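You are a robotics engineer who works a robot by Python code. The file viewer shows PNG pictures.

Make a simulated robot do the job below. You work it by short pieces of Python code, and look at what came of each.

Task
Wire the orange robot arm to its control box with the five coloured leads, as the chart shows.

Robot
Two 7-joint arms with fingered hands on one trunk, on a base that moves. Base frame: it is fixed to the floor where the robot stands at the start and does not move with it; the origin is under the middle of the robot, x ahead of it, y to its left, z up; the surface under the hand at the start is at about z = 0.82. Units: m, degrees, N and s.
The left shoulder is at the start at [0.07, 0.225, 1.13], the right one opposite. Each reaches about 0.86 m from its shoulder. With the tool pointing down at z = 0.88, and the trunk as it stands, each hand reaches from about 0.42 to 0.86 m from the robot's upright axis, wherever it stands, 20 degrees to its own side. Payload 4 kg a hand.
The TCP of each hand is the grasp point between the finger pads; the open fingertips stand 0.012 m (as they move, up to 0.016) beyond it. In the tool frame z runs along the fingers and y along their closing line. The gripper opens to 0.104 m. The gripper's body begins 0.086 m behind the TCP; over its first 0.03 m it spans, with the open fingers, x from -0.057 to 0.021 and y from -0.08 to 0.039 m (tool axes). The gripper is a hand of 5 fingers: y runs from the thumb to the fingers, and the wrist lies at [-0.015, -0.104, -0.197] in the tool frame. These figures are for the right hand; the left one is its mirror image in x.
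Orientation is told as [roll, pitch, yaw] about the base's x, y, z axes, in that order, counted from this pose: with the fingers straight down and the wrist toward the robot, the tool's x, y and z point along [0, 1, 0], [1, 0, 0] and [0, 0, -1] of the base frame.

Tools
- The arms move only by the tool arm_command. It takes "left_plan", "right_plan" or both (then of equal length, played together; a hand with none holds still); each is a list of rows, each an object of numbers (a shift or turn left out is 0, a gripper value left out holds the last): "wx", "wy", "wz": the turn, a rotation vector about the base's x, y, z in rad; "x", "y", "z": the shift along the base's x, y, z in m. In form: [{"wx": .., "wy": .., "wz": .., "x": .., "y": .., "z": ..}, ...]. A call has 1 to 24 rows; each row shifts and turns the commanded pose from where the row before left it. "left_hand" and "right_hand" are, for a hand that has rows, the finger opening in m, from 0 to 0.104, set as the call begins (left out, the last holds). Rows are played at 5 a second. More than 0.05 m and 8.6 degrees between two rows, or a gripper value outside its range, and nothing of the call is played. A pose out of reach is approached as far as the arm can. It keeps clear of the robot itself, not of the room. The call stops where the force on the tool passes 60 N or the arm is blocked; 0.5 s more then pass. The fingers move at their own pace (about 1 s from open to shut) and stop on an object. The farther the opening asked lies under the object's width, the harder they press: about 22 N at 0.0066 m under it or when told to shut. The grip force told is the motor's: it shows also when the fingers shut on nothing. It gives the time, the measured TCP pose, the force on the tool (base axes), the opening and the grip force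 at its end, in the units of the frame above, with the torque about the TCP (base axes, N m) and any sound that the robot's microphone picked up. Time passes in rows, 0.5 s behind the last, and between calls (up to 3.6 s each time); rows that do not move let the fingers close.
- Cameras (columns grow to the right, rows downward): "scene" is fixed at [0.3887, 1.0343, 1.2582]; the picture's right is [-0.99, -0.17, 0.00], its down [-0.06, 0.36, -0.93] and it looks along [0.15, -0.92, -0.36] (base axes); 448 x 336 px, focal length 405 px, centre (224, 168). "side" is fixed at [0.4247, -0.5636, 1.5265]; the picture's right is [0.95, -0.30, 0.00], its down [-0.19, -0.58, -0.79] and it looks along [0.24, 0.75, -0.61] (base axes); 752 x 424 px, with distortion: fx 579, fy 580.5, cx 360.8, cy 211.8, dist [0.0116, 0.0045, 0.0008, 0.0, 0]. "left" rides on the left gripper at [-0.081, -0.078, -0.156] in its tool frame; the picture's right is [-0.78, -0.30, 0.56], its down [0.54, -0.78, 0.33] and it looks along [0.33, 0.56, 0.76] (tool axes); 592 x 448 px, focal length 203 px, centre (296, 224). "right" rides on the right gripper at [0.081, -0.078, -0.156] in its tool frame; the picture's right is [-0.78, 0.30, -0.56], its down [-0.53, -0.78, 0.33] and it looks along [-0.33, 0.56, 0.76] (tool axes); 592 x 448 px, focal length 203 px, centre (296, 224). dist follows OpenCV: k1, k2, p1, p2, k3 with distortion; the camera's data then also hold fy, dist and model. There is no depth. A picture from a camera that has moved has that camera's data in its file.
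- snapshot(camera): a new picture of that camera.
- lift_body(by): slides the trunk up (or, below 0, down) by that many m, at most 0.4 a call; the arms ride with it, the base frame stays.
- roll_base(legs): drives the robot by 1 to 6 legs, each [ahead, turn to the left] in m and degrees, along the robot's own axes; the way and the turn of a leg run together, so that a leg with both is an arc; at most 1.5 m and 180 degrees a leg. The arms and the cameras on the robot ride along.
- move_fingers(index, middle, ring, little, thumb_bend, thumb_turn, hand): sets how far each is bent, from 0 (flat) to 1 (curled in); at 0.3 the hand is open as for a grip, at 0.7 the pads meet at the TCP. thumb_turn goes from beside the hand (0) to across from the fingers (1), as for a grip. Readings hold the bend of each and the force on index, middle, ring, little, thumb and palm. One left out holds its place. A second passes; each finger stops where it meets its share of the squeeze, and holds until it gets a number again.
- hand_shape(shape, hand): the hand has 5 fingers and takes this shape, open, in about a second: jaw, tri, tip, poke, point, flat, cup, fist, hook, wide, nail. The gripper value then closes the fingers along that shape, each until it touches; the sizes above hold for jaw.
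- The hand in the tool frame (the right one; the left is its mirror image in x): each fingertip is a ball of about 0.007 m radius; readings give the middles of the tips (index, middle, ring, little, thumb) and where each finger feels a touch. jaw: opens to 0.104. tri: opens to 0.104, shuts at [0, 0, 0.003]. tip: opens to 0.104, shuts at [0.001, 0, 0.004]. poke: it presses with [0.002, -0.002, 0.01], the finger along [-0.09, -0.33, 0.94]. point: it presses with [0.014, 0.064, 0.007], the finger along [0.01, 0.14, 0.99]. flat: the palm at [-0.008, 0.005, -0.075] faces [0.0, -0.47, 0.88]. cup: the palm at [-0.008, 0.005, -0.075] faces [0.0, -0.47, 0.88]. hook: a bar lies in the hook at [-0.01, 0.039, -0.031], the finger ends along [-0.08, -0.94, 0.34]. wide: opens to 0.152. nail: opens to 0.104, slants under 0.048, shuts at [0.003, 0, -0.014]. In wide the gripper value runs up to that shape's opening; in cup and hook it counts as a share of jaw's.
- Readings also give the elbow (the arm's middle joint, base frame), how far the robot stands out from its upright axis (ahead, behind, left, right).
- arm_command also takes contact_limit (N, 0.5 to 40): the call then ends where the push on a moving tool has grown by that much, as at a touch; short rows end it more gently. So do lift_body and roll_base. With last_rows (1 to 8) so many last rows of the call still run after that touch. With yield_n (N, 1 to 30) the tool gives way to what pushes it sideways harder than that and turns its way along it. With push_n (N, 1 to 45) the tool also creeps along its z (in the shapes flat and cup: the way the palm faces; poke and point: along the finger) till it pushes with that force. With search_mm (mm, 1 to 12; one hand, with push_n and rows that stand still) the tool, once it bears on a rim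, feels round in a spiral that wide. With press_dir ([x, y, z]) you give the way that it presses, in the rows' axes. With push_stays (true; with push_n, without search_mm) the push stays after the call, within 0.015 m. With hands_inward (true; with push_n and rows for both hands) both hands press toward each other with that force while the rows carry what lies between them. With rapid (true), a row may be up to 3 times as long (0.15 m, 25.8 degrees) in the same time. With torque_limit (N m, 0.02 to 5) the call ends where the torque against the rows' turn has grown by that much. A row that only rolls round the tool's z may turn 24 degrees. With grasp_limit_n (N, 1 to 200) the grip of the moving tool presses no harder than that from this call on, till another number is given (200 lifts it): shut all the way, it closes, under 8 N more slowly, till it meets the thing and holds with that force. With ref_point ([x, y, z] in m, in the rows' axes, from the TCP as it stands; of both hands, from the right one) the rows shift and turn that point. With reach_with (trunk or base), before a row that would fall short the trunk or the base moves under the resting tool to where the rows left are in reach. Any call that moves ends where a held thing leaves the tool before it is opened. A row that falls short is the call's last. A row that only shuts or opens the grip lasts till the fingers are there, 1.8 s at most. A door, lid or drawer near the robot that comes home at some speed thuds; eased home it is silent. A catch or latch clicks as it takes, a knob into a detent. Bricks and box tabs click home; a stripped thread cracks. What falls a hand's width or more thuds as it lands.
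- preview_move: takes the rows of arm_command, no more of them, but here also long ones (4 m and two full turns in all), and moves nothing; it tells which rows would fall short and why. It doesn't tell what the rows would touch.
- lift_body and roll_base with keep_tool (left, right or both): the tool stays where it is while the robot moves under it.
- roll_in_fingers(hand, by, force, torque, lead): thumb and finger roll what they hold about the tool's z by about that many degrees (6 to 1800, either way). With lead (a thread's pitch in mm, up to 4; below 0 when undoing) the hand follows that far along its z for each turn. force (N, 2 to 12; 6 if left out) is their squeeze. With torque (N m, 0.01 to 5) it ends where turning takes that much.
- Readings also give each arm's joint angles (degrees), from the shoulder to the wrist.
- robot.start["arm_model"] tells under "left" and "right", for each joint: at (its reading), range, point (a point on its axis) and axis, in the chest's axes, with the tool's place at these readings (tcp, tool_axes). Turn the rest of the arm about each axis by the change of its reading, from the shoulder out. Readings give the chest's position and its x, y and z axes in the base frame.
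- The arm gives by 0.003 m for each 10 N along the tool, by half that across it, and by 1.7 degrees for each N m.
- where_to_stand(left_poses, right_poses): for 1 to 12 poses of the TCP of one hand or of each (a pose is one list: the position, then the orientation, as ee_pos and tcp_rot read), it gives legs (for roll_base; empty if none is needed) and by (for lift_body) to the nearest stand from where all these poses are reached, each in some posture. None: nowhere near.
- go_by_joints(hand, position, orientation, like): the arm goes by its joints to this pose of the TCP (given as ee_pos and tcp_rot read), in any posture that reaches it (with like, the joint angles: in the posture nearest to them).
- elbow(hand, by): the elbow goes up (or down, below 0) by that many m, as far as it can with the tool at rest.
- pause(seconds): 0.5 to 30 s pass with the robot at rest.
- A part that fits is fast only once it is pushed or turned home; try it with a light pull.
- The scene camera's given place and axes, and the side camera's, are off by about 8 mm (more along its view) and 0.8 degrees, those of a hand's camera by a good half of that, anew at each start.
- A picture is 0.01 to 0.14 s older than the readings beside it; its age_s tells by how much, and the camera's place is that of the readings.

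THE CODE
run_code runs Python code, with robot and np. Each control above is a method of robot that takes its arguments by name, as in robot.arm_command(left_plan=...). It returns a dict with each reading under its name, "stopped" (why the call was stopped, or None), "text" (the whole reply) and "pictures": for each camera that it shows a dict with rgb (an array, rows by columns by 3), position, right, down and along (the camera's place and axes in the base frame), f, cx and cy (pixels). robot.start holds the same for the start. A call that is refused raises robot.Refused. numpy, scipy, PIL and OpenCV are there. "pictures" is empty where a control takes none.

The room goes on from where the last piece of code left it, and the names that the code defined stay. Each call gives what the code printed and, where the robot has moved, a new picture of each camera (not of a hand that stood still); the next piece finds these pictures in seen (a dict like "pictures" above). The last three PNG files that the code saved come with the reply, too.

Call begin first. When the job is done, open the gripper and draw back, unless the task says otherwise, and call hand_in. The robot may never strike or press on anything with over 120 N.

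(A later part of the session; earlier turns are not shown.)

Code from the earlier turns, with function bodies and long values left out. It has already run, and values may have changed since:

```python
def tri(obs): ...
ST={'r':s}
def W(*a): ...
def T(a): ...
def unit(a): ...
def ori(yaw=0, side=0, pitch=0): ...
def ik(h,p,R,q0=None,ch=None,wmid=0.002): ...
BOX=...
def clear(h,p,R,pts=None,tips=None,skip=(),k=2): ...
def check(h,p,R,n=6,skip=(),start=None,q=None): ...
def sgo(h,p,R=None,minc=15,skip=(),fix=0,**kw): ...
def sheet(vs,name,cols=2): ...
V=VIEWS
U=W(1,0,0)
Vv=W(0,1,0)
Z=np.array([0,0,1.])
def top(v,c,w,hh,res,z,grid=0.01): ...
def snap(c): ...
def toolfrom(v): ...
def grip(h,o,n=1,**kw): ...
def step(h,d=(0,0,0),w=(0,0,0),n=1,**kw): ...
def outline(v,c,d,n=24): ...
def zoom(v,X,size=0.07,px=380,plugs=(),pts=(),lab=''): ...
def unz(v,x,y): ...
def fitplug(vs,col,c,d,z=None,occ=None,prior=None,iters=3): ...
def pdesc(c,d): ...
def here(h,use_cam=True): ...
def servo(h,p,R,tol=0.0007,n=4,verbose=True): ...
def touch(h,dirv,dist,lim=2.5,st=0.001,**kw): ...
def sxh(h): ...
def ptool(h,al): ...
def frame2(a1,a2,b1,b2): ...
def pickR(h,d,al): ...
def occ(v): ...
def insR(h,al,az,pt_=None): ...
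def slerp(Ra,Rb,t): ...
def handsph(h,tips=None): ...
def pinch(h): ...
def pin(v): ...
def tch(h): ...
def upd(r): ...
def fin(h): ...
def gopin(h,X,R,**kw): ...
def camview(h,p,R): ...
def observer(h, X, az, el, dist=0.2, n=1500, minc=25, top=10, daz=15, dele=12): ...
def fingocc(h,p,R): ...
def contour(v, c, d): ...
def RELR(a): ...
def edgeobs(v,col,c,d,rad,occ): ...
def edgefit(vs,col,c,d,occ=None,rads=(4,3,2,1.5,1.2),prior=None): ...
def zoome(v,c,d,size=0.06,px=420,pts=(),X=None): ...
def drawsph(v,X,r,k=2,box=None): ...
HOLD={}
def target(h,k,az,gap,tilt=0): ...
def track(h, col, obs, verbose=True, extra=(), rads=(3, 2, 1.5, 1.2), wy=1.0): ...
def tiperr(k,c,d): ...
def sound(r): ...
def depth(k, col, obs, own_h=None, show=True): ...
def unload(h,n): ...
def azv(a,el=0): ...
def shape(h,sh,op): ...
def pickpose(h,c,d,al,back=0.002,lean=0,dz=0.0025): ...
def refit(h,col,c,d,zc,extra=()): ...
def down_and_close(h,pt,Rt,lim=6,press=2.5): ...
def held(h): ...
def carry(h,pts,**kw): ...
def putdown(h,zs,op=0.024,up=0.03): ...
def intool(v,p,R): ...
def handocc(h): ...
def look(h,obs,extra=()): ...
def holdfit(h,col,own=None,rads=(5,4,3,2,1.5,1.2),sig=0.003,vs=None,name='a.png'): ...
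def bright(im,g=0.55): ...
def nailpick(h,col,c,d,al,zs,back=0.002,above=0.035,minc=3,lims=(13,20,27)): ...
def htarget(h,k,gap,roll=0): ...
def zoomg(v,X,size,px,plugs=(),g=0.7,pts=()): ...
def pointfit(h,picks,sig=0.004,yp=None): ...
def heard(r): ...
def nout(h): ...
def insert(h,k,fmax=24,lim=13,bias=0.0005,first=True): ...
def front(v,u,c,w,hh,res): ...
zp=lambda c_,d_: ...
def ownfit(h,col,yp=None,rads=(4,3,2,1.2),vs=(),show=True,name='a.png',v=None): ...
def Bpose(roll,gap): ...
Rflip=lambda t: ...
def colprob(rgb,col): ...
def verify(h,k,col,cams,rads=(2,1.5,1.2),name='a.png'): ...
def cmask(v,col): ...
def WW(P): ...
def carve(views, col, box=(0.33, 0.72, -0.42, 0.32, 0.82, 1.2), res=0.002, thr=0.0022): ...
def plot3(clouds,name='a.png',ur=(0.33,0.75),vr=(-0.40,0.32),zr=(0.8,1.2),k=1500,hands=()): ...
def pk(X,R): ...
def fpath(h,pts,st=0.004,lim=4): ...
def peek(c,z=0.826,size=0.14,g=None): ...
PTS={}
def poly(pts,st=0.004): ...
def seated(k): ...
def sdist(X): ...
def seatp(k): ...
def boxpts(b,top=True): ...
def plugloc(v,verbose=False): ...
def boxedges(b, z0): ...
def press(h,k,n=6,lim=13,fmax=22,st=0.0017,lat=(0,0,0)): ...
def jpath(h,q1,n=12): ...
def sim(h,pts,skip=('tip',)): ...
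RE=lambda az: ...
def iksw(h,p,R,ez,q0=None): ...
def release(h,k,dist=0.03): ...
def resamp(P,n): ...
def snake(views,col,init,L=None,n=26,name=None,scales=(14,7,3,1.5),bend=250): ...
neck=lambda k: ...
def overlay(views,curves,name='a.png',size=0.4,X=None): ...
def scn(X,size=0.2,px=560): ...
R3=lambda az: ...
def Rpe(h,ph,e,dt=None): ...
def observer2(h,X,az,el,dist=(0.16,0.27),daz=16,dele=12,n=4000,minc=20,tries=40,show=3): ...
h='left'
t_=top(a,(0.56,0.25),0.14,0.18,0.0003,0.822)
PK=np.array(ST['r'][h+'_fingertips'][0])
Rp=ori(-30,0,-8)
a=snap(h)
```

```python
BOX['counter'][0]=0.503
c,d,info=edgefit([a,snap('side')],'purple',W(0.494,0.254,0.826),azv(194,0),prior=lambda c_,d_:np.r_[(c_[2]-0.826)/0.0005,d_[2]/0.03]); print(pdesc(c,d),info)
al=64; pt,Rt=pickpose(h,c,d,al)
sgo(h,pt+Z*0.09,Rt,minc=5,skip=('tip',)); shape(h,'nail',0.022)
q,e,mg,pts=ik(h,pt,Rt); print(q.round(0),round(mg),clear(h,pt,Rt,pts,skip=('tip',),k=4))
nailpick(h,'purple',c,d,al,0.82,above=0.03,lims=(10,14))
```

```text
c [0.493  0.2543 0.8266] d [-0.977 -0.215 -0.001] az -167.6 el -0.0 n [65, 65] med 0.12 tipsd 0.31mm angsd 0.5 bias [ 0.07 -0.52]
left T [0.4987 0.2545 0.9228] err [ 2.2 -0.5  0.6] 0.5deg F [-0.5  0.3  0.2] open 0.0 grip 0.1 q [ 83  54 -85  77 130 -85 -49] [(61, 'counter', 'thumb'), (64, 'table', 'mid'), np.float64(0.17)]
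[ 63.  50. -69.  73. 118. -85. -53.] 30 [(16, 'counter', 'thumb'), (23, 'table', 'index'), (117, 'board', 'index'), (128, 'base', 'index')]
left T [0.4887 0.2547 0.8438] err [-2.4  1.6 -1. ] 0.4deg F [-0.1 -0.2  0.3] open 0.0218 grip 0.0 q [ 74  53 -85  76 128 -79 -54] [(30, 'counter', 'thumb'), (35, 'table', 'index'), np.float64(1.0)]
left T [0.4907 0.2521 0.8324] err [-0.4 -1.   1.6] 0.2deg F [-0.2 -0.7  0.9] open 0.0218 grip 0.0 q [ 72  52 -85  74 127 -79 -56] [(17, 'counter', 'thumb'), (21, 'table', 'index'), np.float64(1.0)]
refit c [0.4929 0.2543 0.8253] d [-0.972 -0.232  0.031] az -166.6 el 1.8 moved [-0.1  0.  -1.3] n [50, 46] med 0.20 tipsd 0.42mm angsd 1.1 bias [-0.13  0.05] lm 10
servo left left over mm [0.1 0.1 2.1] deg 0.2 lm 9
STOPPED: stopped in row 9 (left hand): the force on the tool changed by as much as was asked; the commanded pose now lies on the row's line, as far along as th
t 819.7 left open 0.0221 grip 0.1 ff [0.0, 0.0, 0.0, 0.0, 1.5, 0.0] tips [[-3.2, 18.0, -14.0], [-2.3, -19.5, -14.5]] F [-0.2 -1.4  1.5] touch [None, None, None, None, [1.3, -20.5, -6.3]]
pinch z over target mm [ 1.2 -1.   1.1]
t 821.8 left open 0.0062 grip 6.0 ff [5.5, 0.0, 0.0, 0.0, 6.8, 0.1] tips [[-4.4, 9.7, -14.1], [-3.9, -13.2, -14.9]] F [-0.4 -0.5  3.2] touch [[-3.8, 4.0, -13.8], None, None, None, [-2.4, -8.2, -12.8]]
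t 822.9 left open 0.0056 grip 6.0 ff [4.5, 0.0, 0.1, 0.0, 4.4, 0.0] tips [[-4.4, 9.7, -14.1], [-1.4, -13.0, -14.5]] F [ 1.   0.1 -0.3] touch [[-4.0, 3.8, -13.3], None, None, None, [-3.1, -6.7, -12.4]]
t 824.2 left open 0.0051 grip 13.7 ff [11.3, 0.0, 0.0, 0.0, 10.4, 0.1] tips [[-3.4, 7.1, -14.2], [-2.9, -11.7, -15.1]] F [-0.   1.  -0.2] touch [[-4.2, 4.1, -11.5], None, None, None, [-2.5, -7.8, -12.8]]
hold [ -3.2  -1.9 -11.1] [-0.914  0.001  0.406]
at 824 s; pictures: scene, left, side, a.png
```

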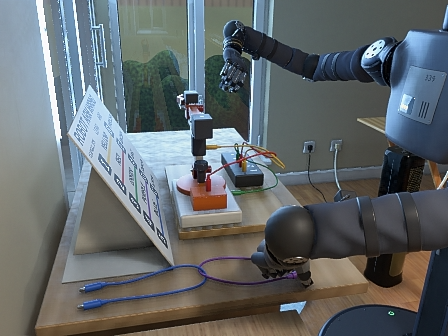

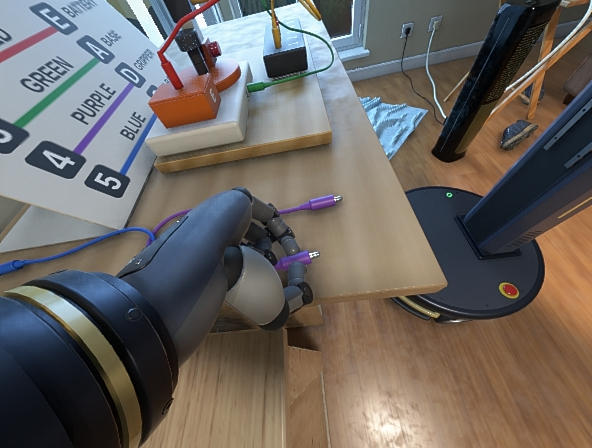

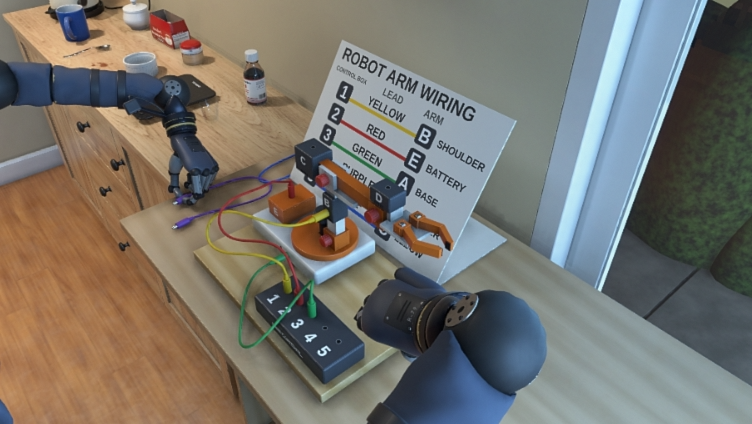

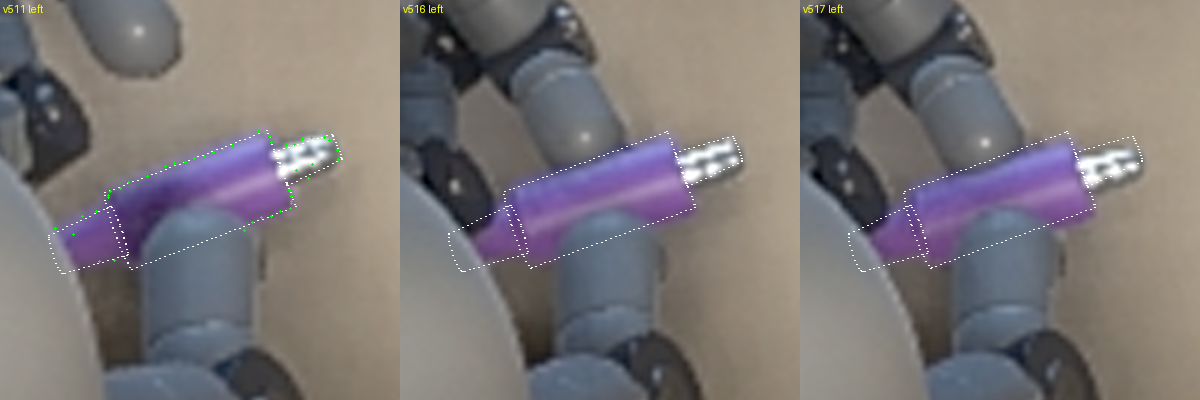

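```python
path=[(W(0.50,0.25,0.875),None),(W(0.545,0.24,0.96),Rpe(h,188,20)),(W(0.61,0.23,1.02),Rpe(h,180,45)),(W(0.65,0.225,1.08),Rpe(h,178,55))]
sim(h,path)
ok=carry(h,path,minc=0)
def wide(X,size=0.4):
    vv=[snap('side'),snap('scene'),snap('right')]; sheet([bright(zoom(v,X,size,580),0.8) for v in vv],'a.png',3); return vv
wide(W(0.62,0.22,0.93),0.45);
```

```text
[0.5  0.25 0.88] ([(14, 'counter', 'thumb'), (17, 'table', 'index'), np.float64(0.17)], 29, np.float64(0.0), array([ 64.,  52., -66.,  76., 118., -86., -48.]))
[0.55 0.24 0.96] ([(59, 'counter', 'thumb'), (66, 'table', 'index'), np.float64(0.17)], 30, np.float64(0.0), array([ 77.,  53., -68.,  83., 112., -81., -52.]))
[0.61 0.23 1.02] ([(141, 'counter', 'thumb'), (146, 'table', 'index'), np.float64(0.17)], 35, np.float64(0.0), array([ 80.,  50., -62.,  83., 104., -74., -67.]))
[0.65 0.22 1.08] ([(163, 'chart', 'c_little'), (171, 'redc', 'index'), np.float64(0.17)], 41, np.float64(0.0), array([ 85.,  46., -60.,  76., 102., -73., -73.]))
left T [0.4964 0.2471 0.8609] err [ 0.3 -1.2  0.2] 0.0deg F [-0.1 -0.1 -0.8] open 0.0051 grip 14.2 q [ 76  53 -85  76 128 -79 -52] [(14, 'counter', 'thumb'), (17, 'table', 'index'), np.float64(0.17)]
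left T [0.5472 0.2416 0.9452] err [0.7 2.1 0. ] 0.4deg F [ 0.5 -0.3 -0.7] open 0.005 grip 13.9 q [ 86  54 -82  83 119 -75 -54] [(60, 'counter', 'thumb'), (66, 'table', 'index'), np.float64(0.17)]
left T [0.6153 0.2288 1.0045] err [-2.3 -0.5 -2.7] 0.1deg F [ 0.4 -0.7 -0.6] open 0.0046 grip 6.7 q [ 90  52 -78  83 112 -67 -68] [(141, 'counter', 'thumb'), (146, 'table', 'index'), np.float64(0.17)]
left T [0.6625 0.2237 1.0722] err [ 2.9 -0.3  3.5] 0.3deg F [-0.3  0.1 -0.1] open 0.0043 grip 6.7 q [ 93  47 -74  76 110 -68 -75] [(164, 'chart', 'c_little'), (170, 'redc', 'index'), np.float64(0.17)]
t 832.4 left open 0.0043 grip 6.7 ff [5.1, 0.1, 0.0, 0.0, 4.5, 0.1] tips [[-5.0, 6.8, -14.1], [-3.0, -12.5, -15.3]] F [-0.3  0.1 -0.1] touch [[-2.8, 2.9, -12.9], None, None, None, [-3.0, -8.0, -11.2]]
at 833 s; pictures: scene, left, side, a.png
```

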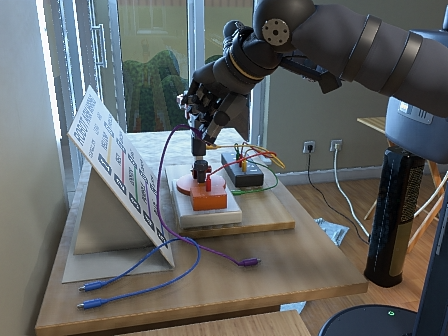

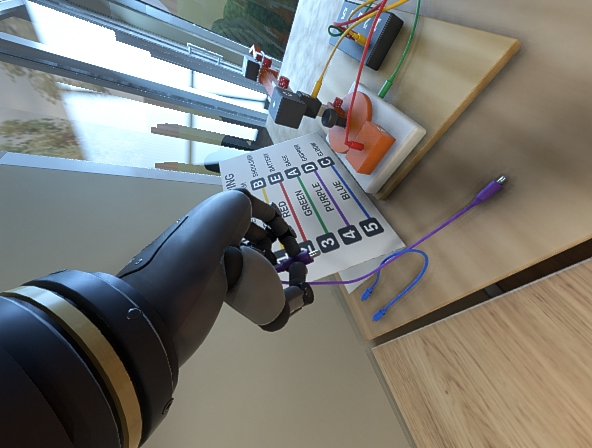

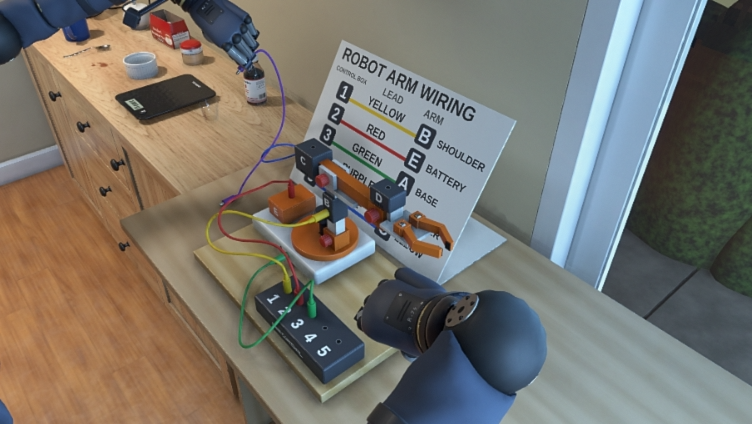

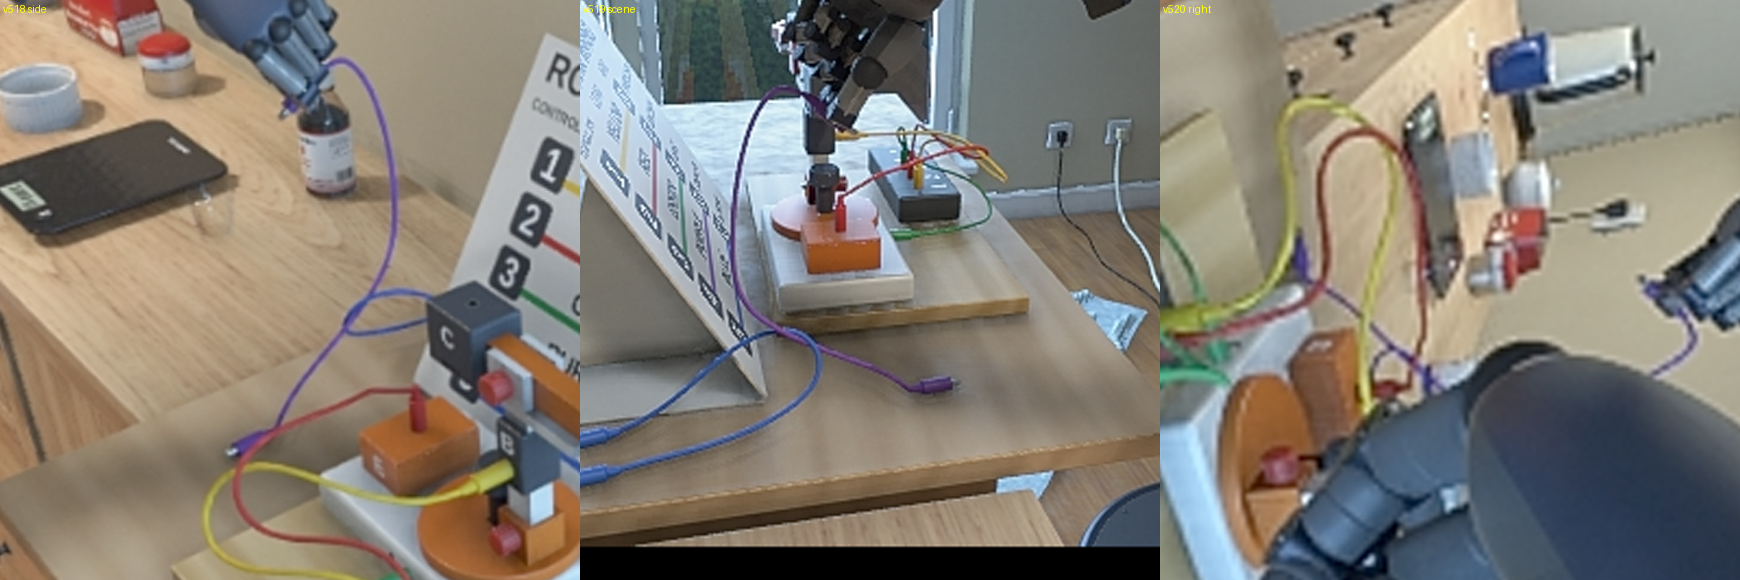

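```python
ok=carry(h,[(W(0.685,0.228,1.13),Rpe(h,180,65)),(W(0.70,0.23,1.19),Rpe(h,180,70))],minc=0,step=0.008)
wide(W(0.68,0.22,0.96),0.45);
```

```text
left T [0.6968 0.226  1.1172] err [ 0.3 -1.3 -3.4] 0.3deg F [-0.7  0.2  0.1] open 0.0043 grip 6.8 q [ 97  46 -74  73 108 -62 -78] [(163, 'chart', 'index'), (217, 'Cbox', 'index'), np.float64(1.0)]
left T [0.7113 0.2303 1.1818] err [-1.   1.   0.2] 0.4deg F [0.1 0.1 0.4] open 0.0042 grip 6.0 q [102  42 -71  66 107 -65 -80] [(164, 'chart', 'index'), (220, 'Cbox', 'index'), np.float64(0.17)]
t 838.8 left open 0.0042 grip 6.0 ff [5.1, 0.0, 0.1, 0.0, 4.7, 0.1] tips [[-3.2, 6.8, -14.0], [-3.0, -12.5, -15.3]] F [0.1 0.1 0.4] touch [[-3.3, 2.2, -12.7], None, None, None, [-2.8, -6.9, -10.8]]
at 839 s; pictures: scene, left, side, a.png
```

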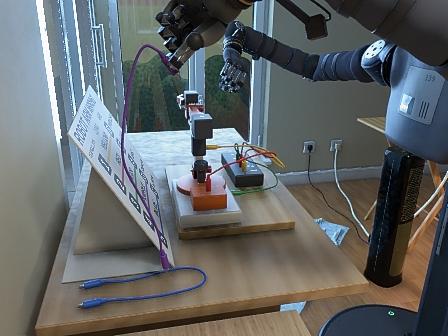

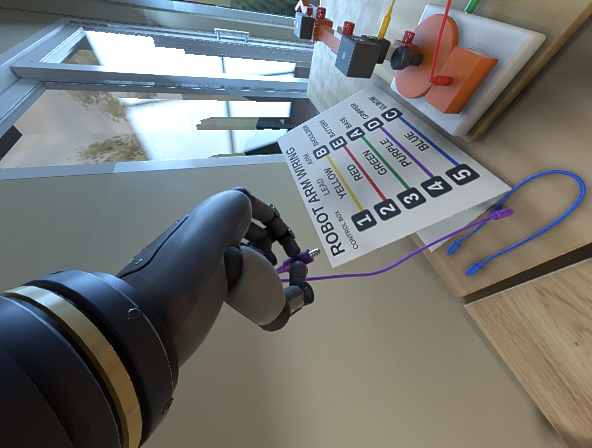

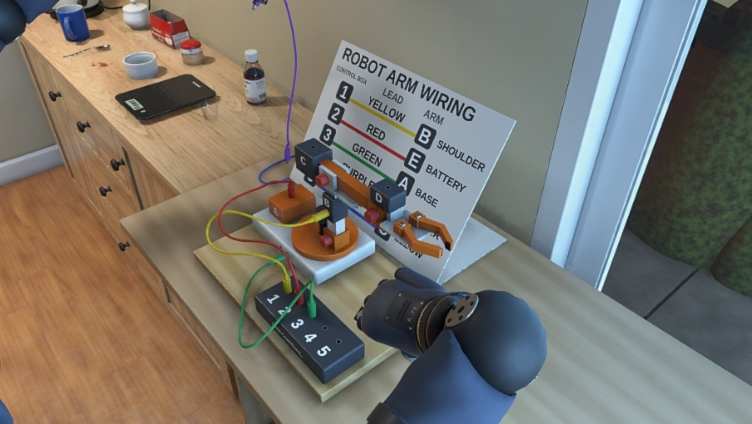

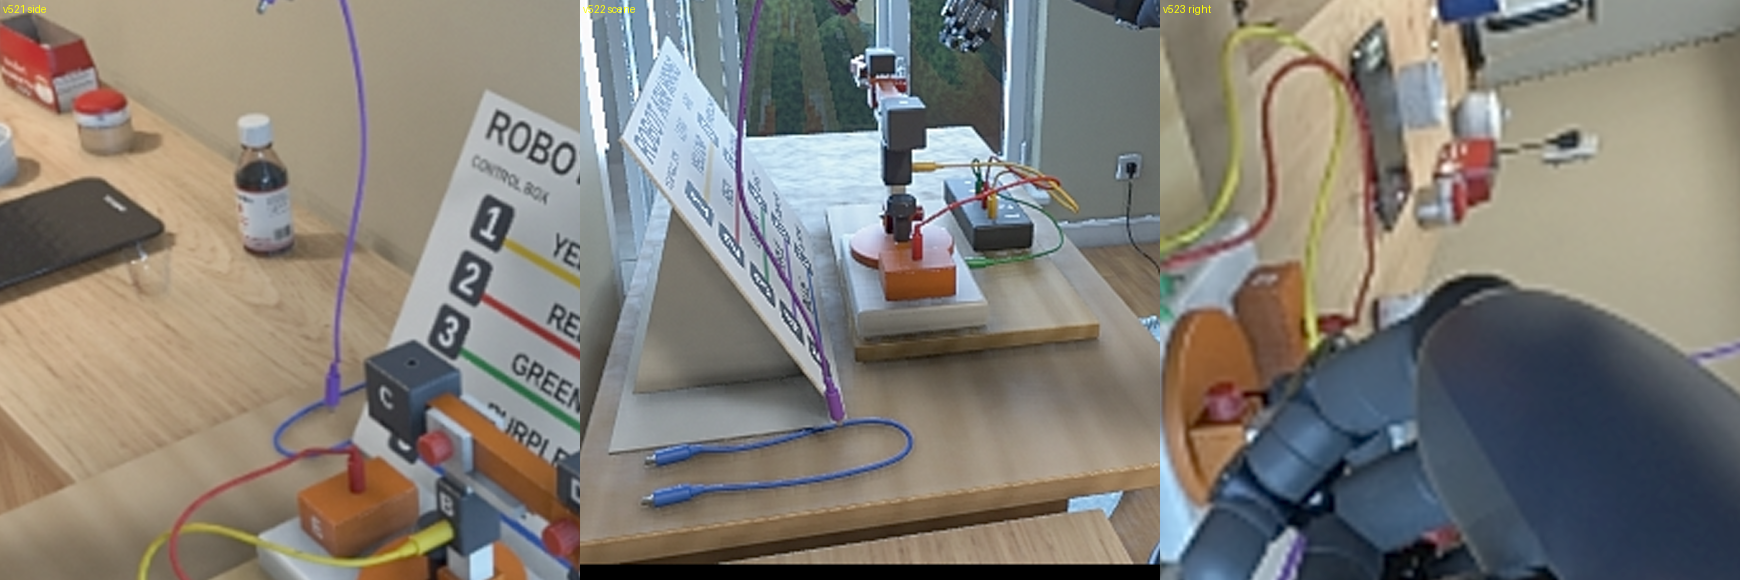

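```python
path=[(W(0.66,0.235,1.27),Rpe(h,178,72)),(W(0.55,0.22,1.38),Rpe(h,170,75)),(W(0.46,0.05,1.41),Rpe(h,160,75)),(W(0.43,-0.10,1.41),Rpe(h,150,75)),(W(0.43,-0.22,1.39),Rpe(h,145,78))]
sim(h,path)
```

```text
[0.66 0.24 1.27] ([(194, 'chart', 'index'), (257, 'wall', 'c_little'), np.float64(0.17)], 38, np.float64(0.0), array([104.,  41., -58.,  66., 101., -77., -78.]))
[0.55 0.22 1.38] ([(287, 'chart', 'index'), (311, 'wall', 'c_little'), np.float64(0.17)], 29, np.float64(0.0), array([118.,  44., -57.,  72., 112., -86., -73.]))
[0.46 0.05 1.41] ([(357, 'table', 'upper'), (385, 'Cbox', 'index'), np.float64(0.17)], 30, np.float64(0.0), array([121.,  30., -53.,  82., 111., -82., -55.]))
[ 0.43 -0.1   1.41] ([(363, 'table', 'upper'), (383, 'yelc', 'upper'), np.float64(0.17)], 34, np.float64(0.0), array([122.,  11., -53.,  74., 108., -76., -54.]))
[ 0.43 -0.22  1.39] ([(294, 'other', 'index'), (340, 'yelc', 'upper'), np.float64(1.0)], 20, np.float64(0.0), array([124.,  -3., -60.,  64., 108., -65., -60.]))
at 839 s; pictures: none, as the robot has not moved
```

```python
ok=carry(h,path,minc=20,step=0.012)
upd(robot.pause(seconds=3))
vv=[snap('side'),snap('left'),snap('right')]
sheet([zoom(v,W(0.47,-0.22,1.06),0.25,580) for v in vv],'a.png',3)
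```

```text
left T [0.6719 0.2338 1.2628] err [-0.7 -0.   0.8] 0.3deg F [-0.2 -0.2  0.3] open 0.0041 grip 5.7 q [110  43 -70  66 109 -72 -80] [(194, 'chart', 'index'), (257, 'wall', 'c_little'), np.float64(0.17)]
left T [0.5622 0.2184 1.3746] err [-0.4  1.3  1.9] 0.2deg F [-0.8  0.3  0.7] open 0.0042 grip 6.2 q [121  45 -63  71 115 -84 -74] [(288, 'chart', 'index'), (312, 'wall', 'c_little'), np.float64(0.17)]
left T [0.472  0.0436 1.4025] err [ 0.  -1.3 -0.2] 0.4deg F [ 0.3 -0.1 -0.2] open 0.0041 grip 6.4 q [126  33 -62  82 117 -76 -57] [(359, 'table', 'upper'), (387, 'Cbox', 'index'), np.float64(0.17)]
left T [ 0.4401 -0.1076  1.4034] err [-0.8 -0.5  0.7] 0.5deg F [-0.8  0.4 -0.7] open 0.0045 grip 6.5 q [127  14 -63  74 117 -70 -57] [(364, 'table', 'upper'), (383, 'yelc', 'upper'), np.float64(0.17)]
left T [ 0.442  -0.2266  1.3822] err [ 1.5  1.7 -1.2] 0.6deg F [-0.2  0.4  0.6] open 0.0044 grip 6.6 q [127  -2 -66  64 114 -61 -61] [(294, 'other', 'index'), (340, 'yelc', 'upper'), np.float64(1.0)]
t 861.9 left open 0.0044 grip 6.6 ff [5.5, 0.0, 0.0, 0.0, 5.1, 0.1] tips [[-4.5, 6.5, -14.1], [-3.5, -13.4, -15.2]] F [-0.2  0.4  0.6] touch [[-2.4, 2.4, -10.3], None, None, None, [-1.9, -7.9, -10.0]]
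at 865 s; pictures: scene, left, side, a.png
```

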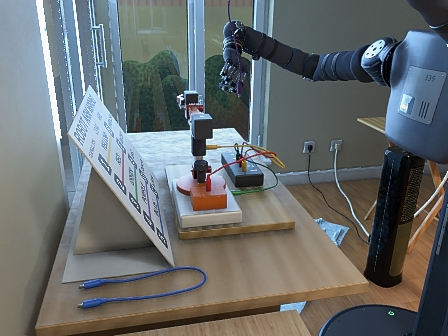

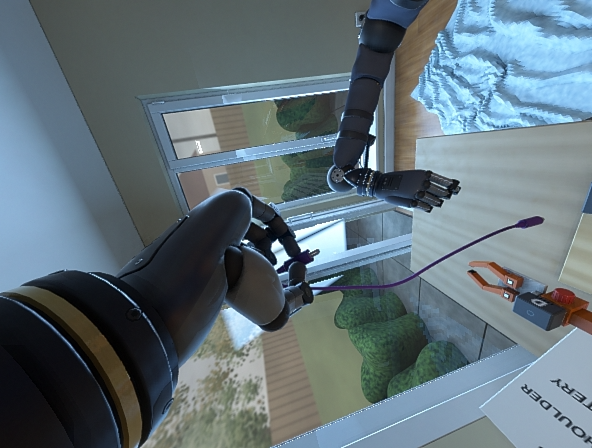

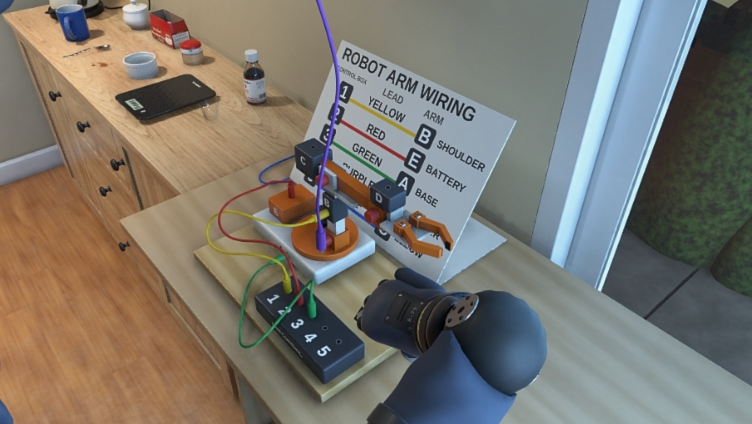

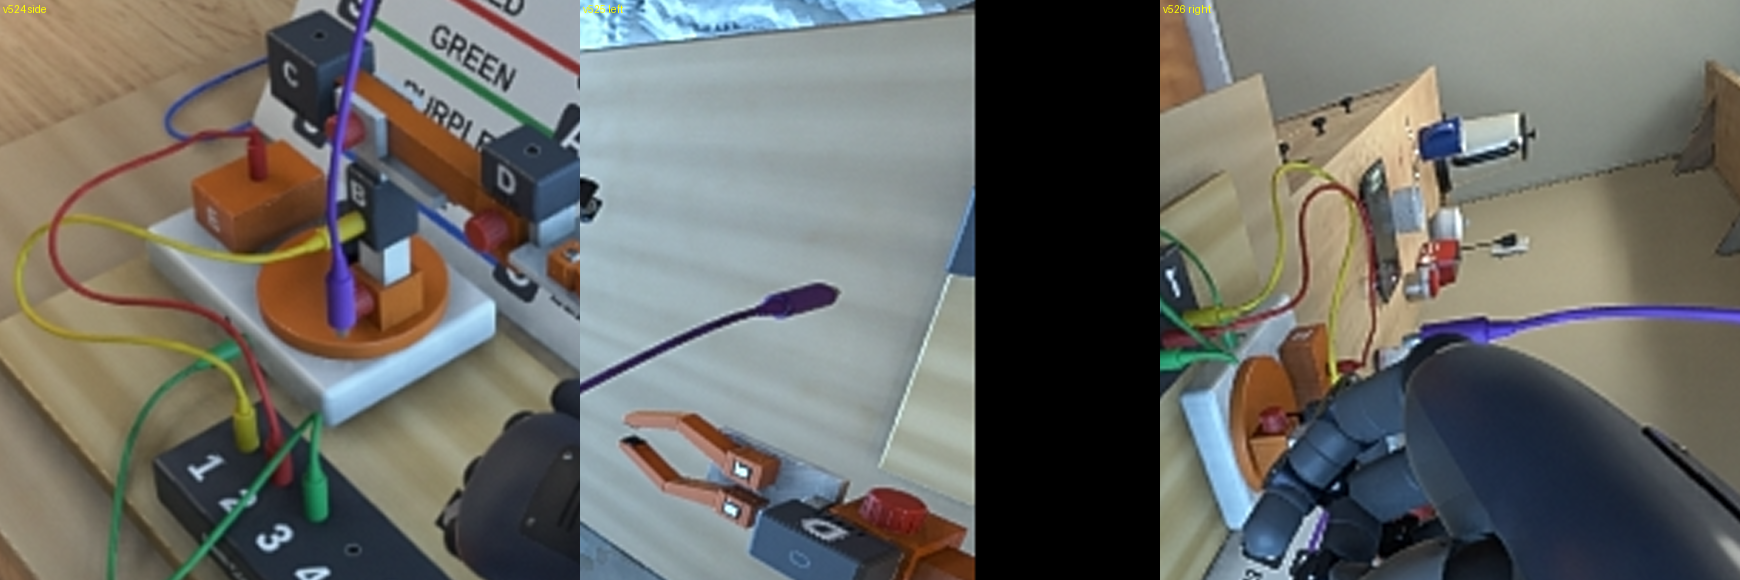

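```python
X,e=tri([unz(vv[0],341,297),unz(vv[1],803-580,299),unz(vv[2],1455-1160,330)]); print(T(X),e)
c,d,info=edgefit(vv[:2],'purple',X,-Z,rads=(6,4,3,2,1.2)); print(pdesc(c,d),info)
for i in range(2):
    upd(robot.pause(seconds=0.8)); c,d,info=edgefit([snap('side'),snap('left')],'purple',c,d,rads=(3,2,1.2)); print(pdesc(c,d),info)
PH=(c,d); h='right'; g='left'
def airpose(h,c,d,az,al,back=0.002,gap=0):
    f=azv(az,0); f=unit(f-d*(f@d)); R=frame2(ptool(h,al),np.array([0,0,1.]),d,f)
    ctr=pinch(h)+np.array([0,-0.0005,0.0025]); return c-d*back-f*gap-R@ctr,R
p,R=airpose(h,c,d,30,58,gap=0.05); print(check(h,p,R))
```

```text
[ 0.4812 -0.2396  1.0624] [1.3, 1.3, 0.6]
c [ 0.4818 -0.241   1.061 ] d [ 0.005  0.023 -1.   ] az 78.3 el -88.7 n [62, 60] med 0.18 tipsd 0.43mm angsd 0.7 bias [-0.07 -0.19]
c [ 0.4818 -0.2431  1.0613] d [ 0.007  0.03  -1.   ] az 76.6 el -88.2 n [59, 58] med 0.19 tipsd 0.35mm angsd 0.8 bias [-0.06 -0.19]
c [ 0.4819 -0.2432  1.0614] d [-0.     0.039 -0.999] az 90.3 el -87.8 n [61, 57] med 0.15 tipsd 0.32mm angsd 0.6 bias [-0.02 -0.2 ]
([(109, 'grip', 'c_little'), (152, 'Dbox', 'c_little'), np.float64(0.17)], 26, np.float64(0.0), array([  16.,   59.,   14.,  118.,  119.,  -77., -105.]))
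at 867 s; pictures: scene, side
```

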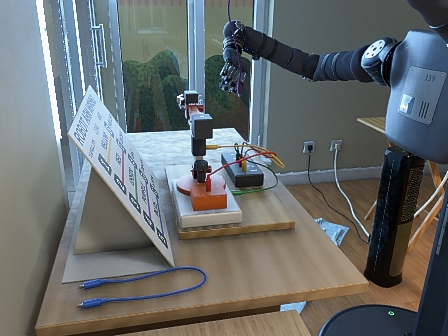

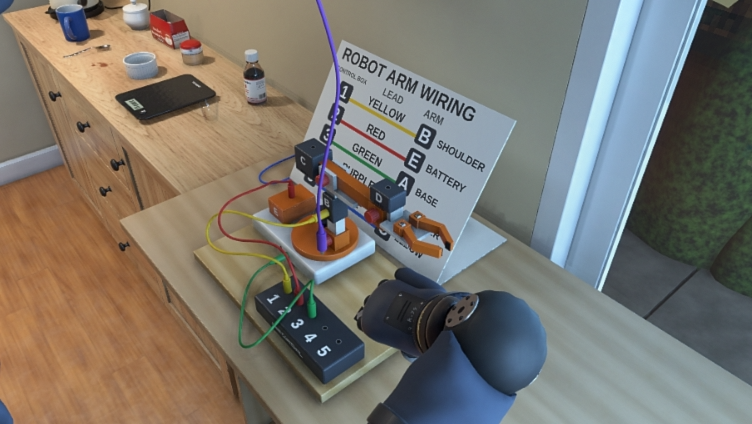

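```python
def airpose(h,c,d,az,al,back=0.002,gap=0):
    f=azv(az,0); f=unit(f-d*(f@d)); R=frame2(ptool(h,al),np.array([0,0,1.]),d,f)
    ctr=pinch(h)+np.array([0,-0.0003,0.0015]); return c-d*back-f*gap-R@ctr,R
def airfit(h,col,c,d,cams,rads=(4,3,2,1.2)):
    own=snap(h); p,R=toolfrom(own); vs=[snap(x) for x in cams]+[own]; X,r=handocc(h); c0,d0=c,d
    c,d,info=edgefit(vs,col,c,d,(X@R.T+p,r),rads=rads,prior=lambda cc,dd:np.r_[(cc-c0)/0.004*0.35,(dd-d0)/0.05*0.35])
    print(pdesc(c,d),info,'lm',[v['nlm'] for v in vs],'in tool',(R.T@(c-p)*1000).round(1),(R.T@d).round(3))
    sheet([bright(zoome(v,c,d,0.08,450),0.75) for v in vs],'a.png',len(vs)); return c,d,p,R
grip(h,0.024,1,grasp_limit_n=6)
c,d=PH; p,R=airpose(h,c,d,30,63,gap=0.07); sgo(h,p,R,minc=10,step=0.03)
p,R=airpose(h,c,d,30,63,gap=0.025); sgo(h,p,R,minc=10,step=0.015)
c,d,p,R=airfit(h,'purple',c,d,('side',g)); PH=(c,d)
```

```text
right T [ 0.4322 -0.2704  1.0571] err [ 0.3  0.4 -1.5] 0.2deg F [ 0.1  0.4 -0.1] open 0.0238 grip 0.0 q [  42  101  -42  121  165  -49 -150] [(113, 'grip', 'c_little'), (155, 'Dbox', 'c_little'), np.float64(0.17)]
right T [ 0.4723 -0.2495  1.0604] err [ 1.4 -1.2  0.9] 0.3deg F [ 0.6 -0.2  0. ] open 0.0238 grip 0.0 q [  46   88  -40  117  149  -49 -135] [(105, 'grip', 'thumb'), (113, 'Dbox', 'tip_thumb'), np.float64(1.0)]
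c [ 0.4814 -0.2429  1.0612] d [ 0.002  0.005 -1.   ] az 64.0 el -89.7 n [14, 63, 34] med 0.13 tipsd 0.25mm angsd 0.6 bias [ 0.17 -0.17 -0.32] lm [17, 0, 11] in tool [-6.9  0.6  9.2] [ 0.899 -0.028  0.438]
at 870 s; pictures: scene, right, side, a.png
```

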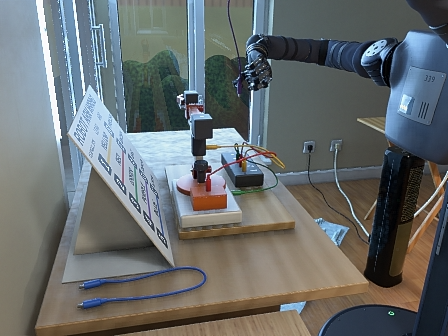

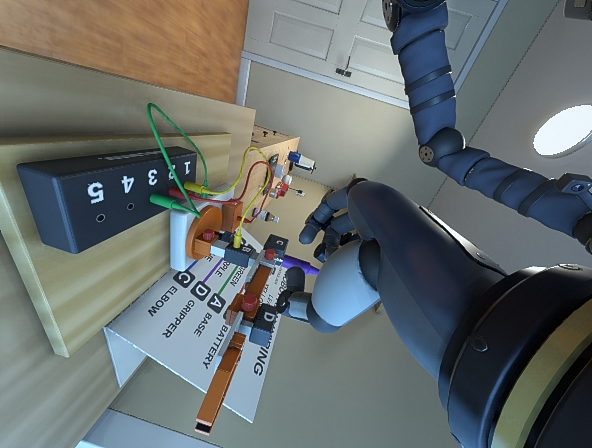

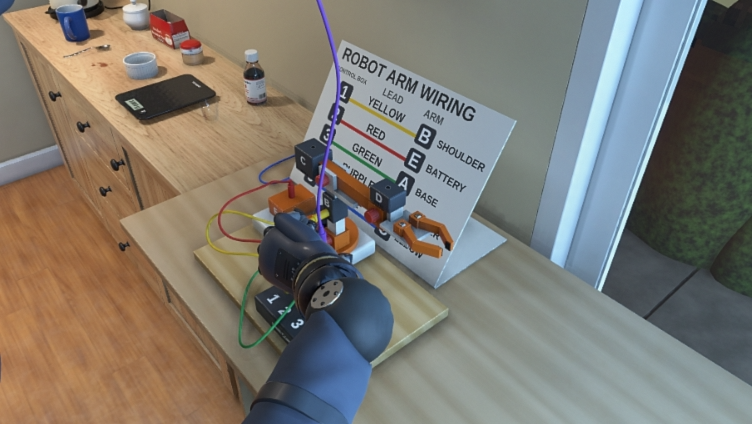

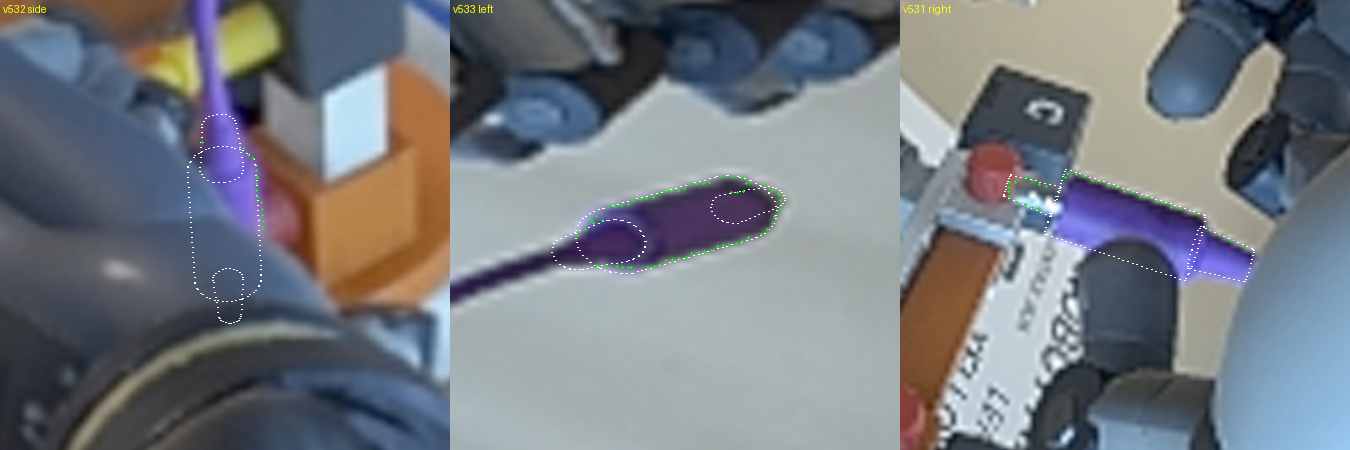

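```python
p,R=airpose(h,c,d,30,63,gap=0.008); servo(h,p,R,n=2)
p,R=airpose(h,c,d,30,63); servo(h,p,R,n=4,tol=0.0007)
c,d,p,R=airfit(h,'purple',c,d,(g,)); fin(h)
v=V[-1]; tips=np.array(ST['r'][h+'_fingertips'])[[0,4]]@R.T+p
sheet([bright(zoom(v,c,0.08,560,[(c,d)],list(tips)),0.7)],'b.png',1)
```

```text
servo right left over mm [0.1 0.4 0.1] deg 0.4 lm 11
servo right left over mm [0.2 0.3 0.4] deg 0.3 lm 12
c [ 0.4848 -0.2392  1.0607] d [ 0.018  0.001 -1.   ] az 1.9 el -89.0 n [1, 11] med 0.05 tipsd 0.83mm angsd 2.8 bias [ 0.02 -0.29] lm [0, 11] in tool [ 1.9  0.7 -8. ] [ 0.887 -0.013  0.462]
t 872.9 right open 0.0238 grip 0.1 ff [0.0, 0.0, 0.0, 0.0, 0.1, 0.0] tips [[1.8, 19.2, -13.5], [2.5, -19.0, -14.4]] F [ 0.3 -0.6 -0.2] touch None
at 873 s; pictures: scene, right, side, a.png, b.png
```

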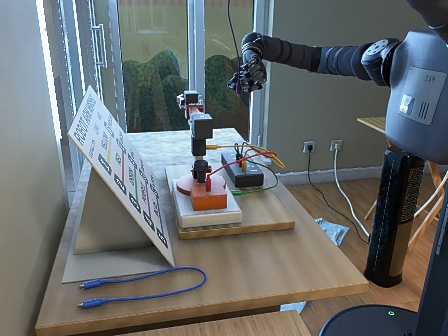

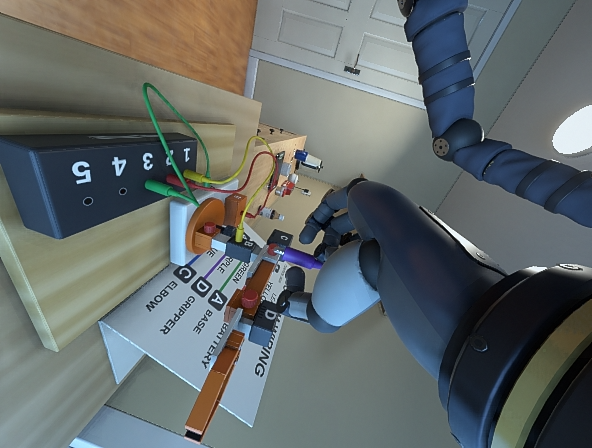

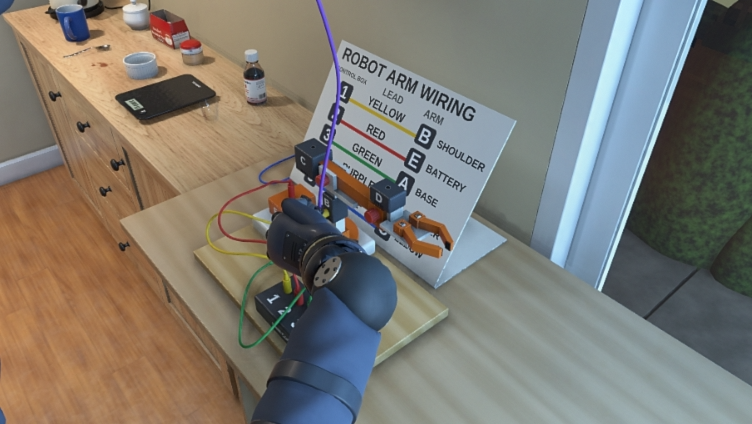

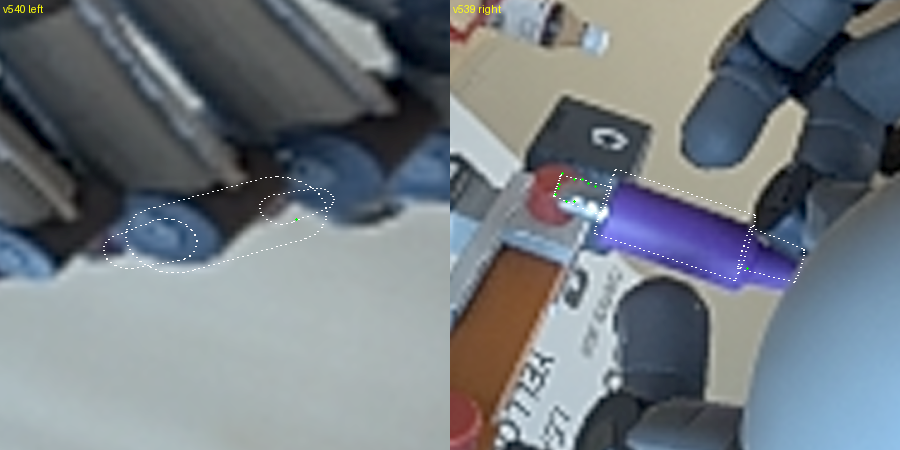

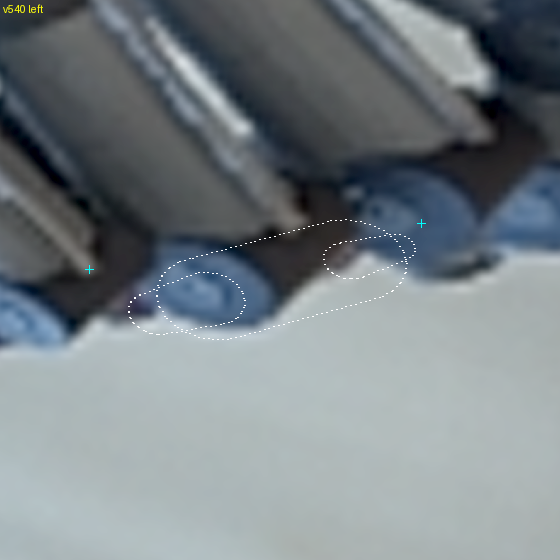

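```python
own=V[-2]; c,d=PH; print((R.T@(c-p)*1000).round(1))
s=snap('side'); sheet([bright(zoom(own,c,0.06,560,[(c,d)]),0.7),zoom(s,c+Z*0.06,0.16,560,[(c,d)]),zoom([x for x in V if x['id']==532][0],c+Z*0.06,0.16,560,[(c,d)])],'a.png',3)
```

```text
[  3.7  -0.8 -12.4]
at 873 s; pictures: a.png
```

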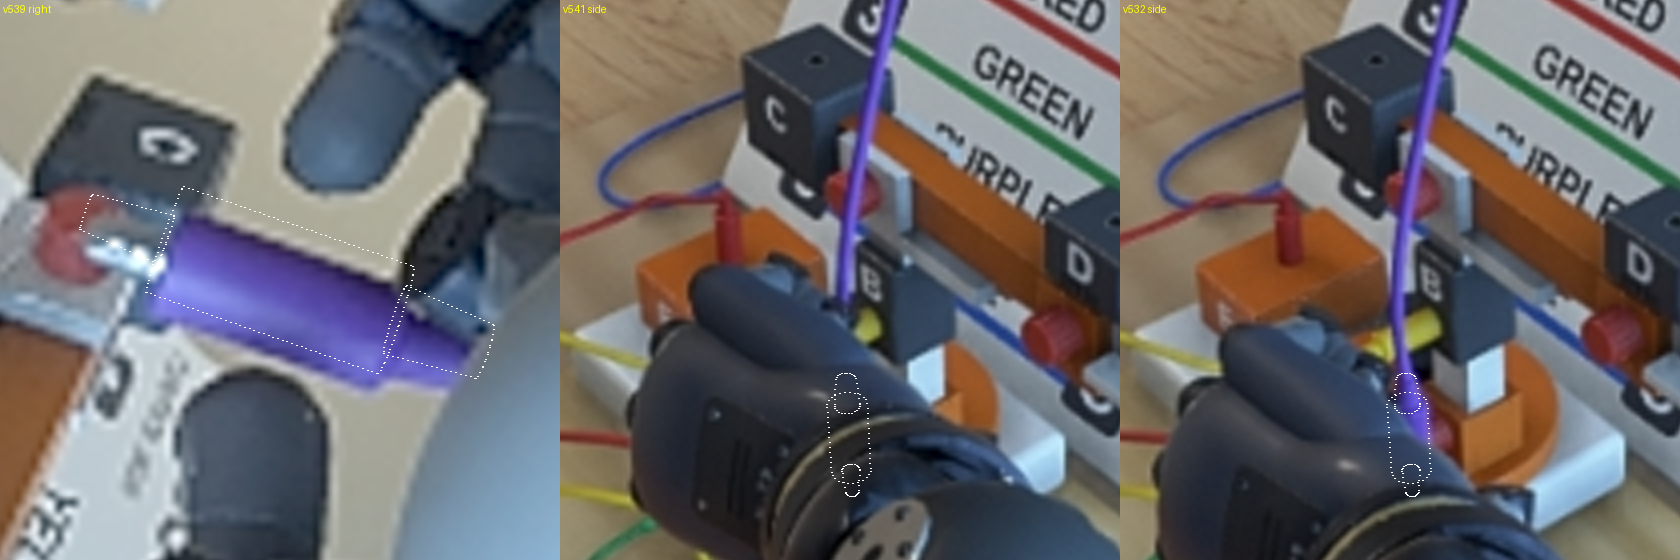

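```python
c,d=PH; p,R=airpose(h,c,d,30,71); step(h,Vv*0.001-U*0.001,n=1); servo(h,p,R,n=4,tol=0.0007); upd(robot.pause(seconds=2))
own=snap(h); s=snap('side'); l=snap(g); p,R=toolfrom(own); print((R.T@(c-p)*1000).round(1))
sheet([bright(zoom(own,c,0.06,560,[(c,d)]),0.7),zoom(s,c+Z*0.06,0.16,560,[(c,d)]),bright(zoom(l,c,0.08,560,[(c,d)]),0.7)],'a.png',3)
```

```text
servo right left over mm [-0.2  0.5 -0.2] deg 0.3 lm 13
[  4.5  -0.5 -12.5]
at 877 s; pictures: scene, right, side, a.png
```

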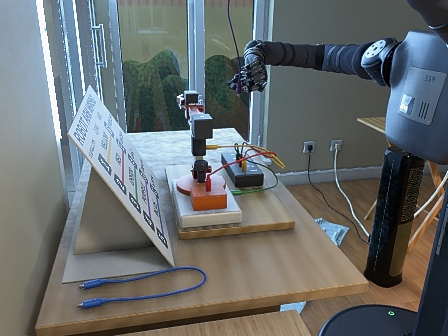

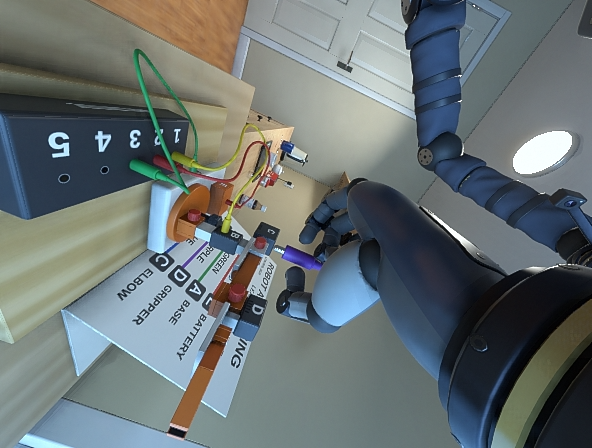

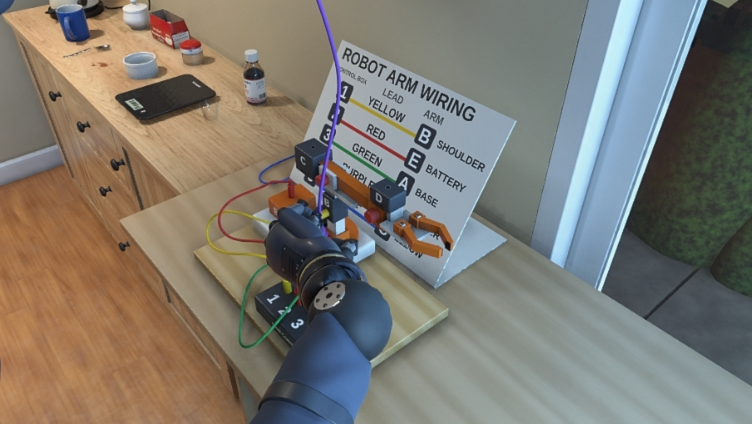

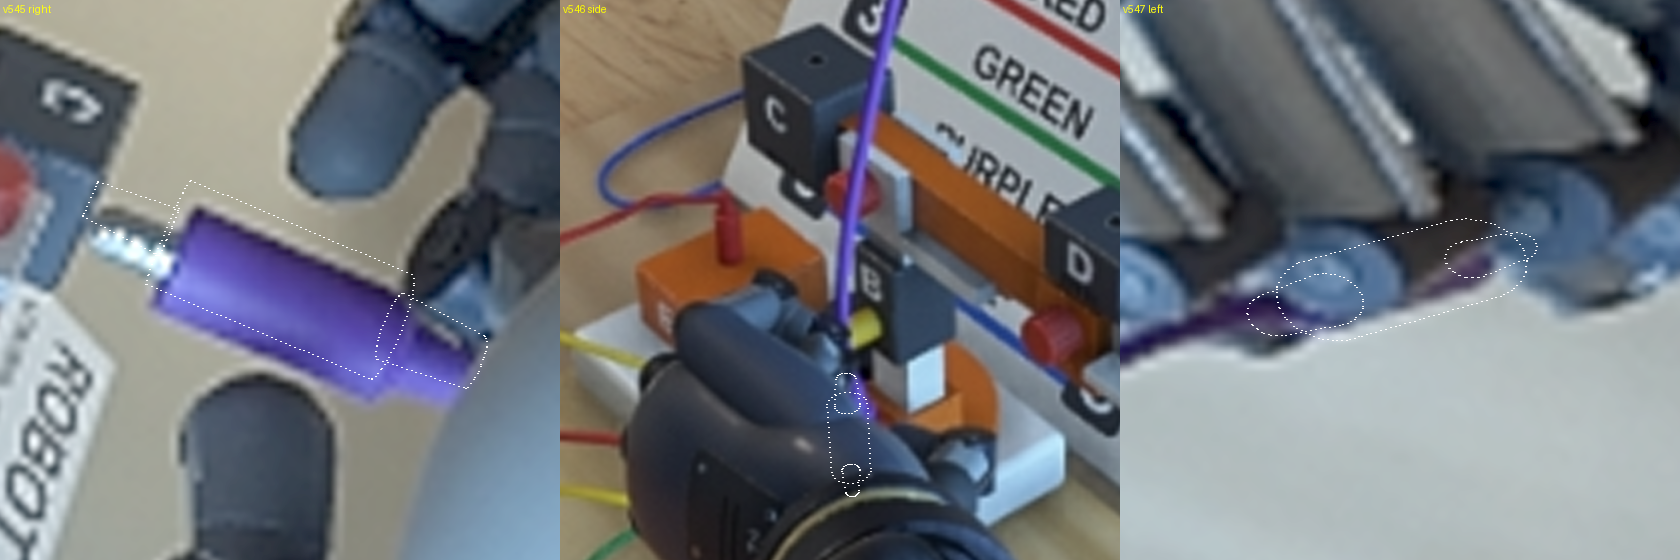

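```python
r=grip(h,0.0,4,grasp_limit_n=6); fin(h)
for gl in(10,14):
    if held(h): step(h,(0,0,0),n=3,grasp_limit_n=gl)
fin(h)
HOLD[h]=(np.array([0.004,-0.002,-0.0115]),ptool(h,71)); ct,dt=HOLD[h]
own=snap(h); p,R=toolfrom(own); s=snap('side'); l=snap(g)
sheet([bright(zoom(own,p+R@ct,0.06,560,[(p+R@ct,R@dt)]),0.7),zoom(s,c+Z*0.06,0.16,560,[(p+R@ct,R@dt)]),bright(zoom(l,c,0.08,560,[(p+R@ct,R@dt)]),0.7)],'a.png',3)
```

```text
t 878.9 right open 0.0065 grip 5.7 ff [4.8, 0.1, 0.1, 0.0, 4.8, 0.1] tips [[4.0, 8.8, -14.7], [1.7, -12.9, -16.0]] F [ 0.5 -1.3  0.4] touch [[3.8, 3.5, -13.8], None, None, None, [3.1, -7.1, -14.7]]
t 880.5 right open 0.0039 grip 14.2 ff [12.2, 0.1, 0.0, 0.0, 12.1, 0.0] tips [[6.9, 8.3, -13.7], [1.2, -11.9, -15.4]] F [-0.1  0.5  0.3] touch [[5.8, 4.1, -14.0], None, None, None, [3.1, -7.2, -14.9]]
at 881 s; pictures: scene, right, side, a.png
```

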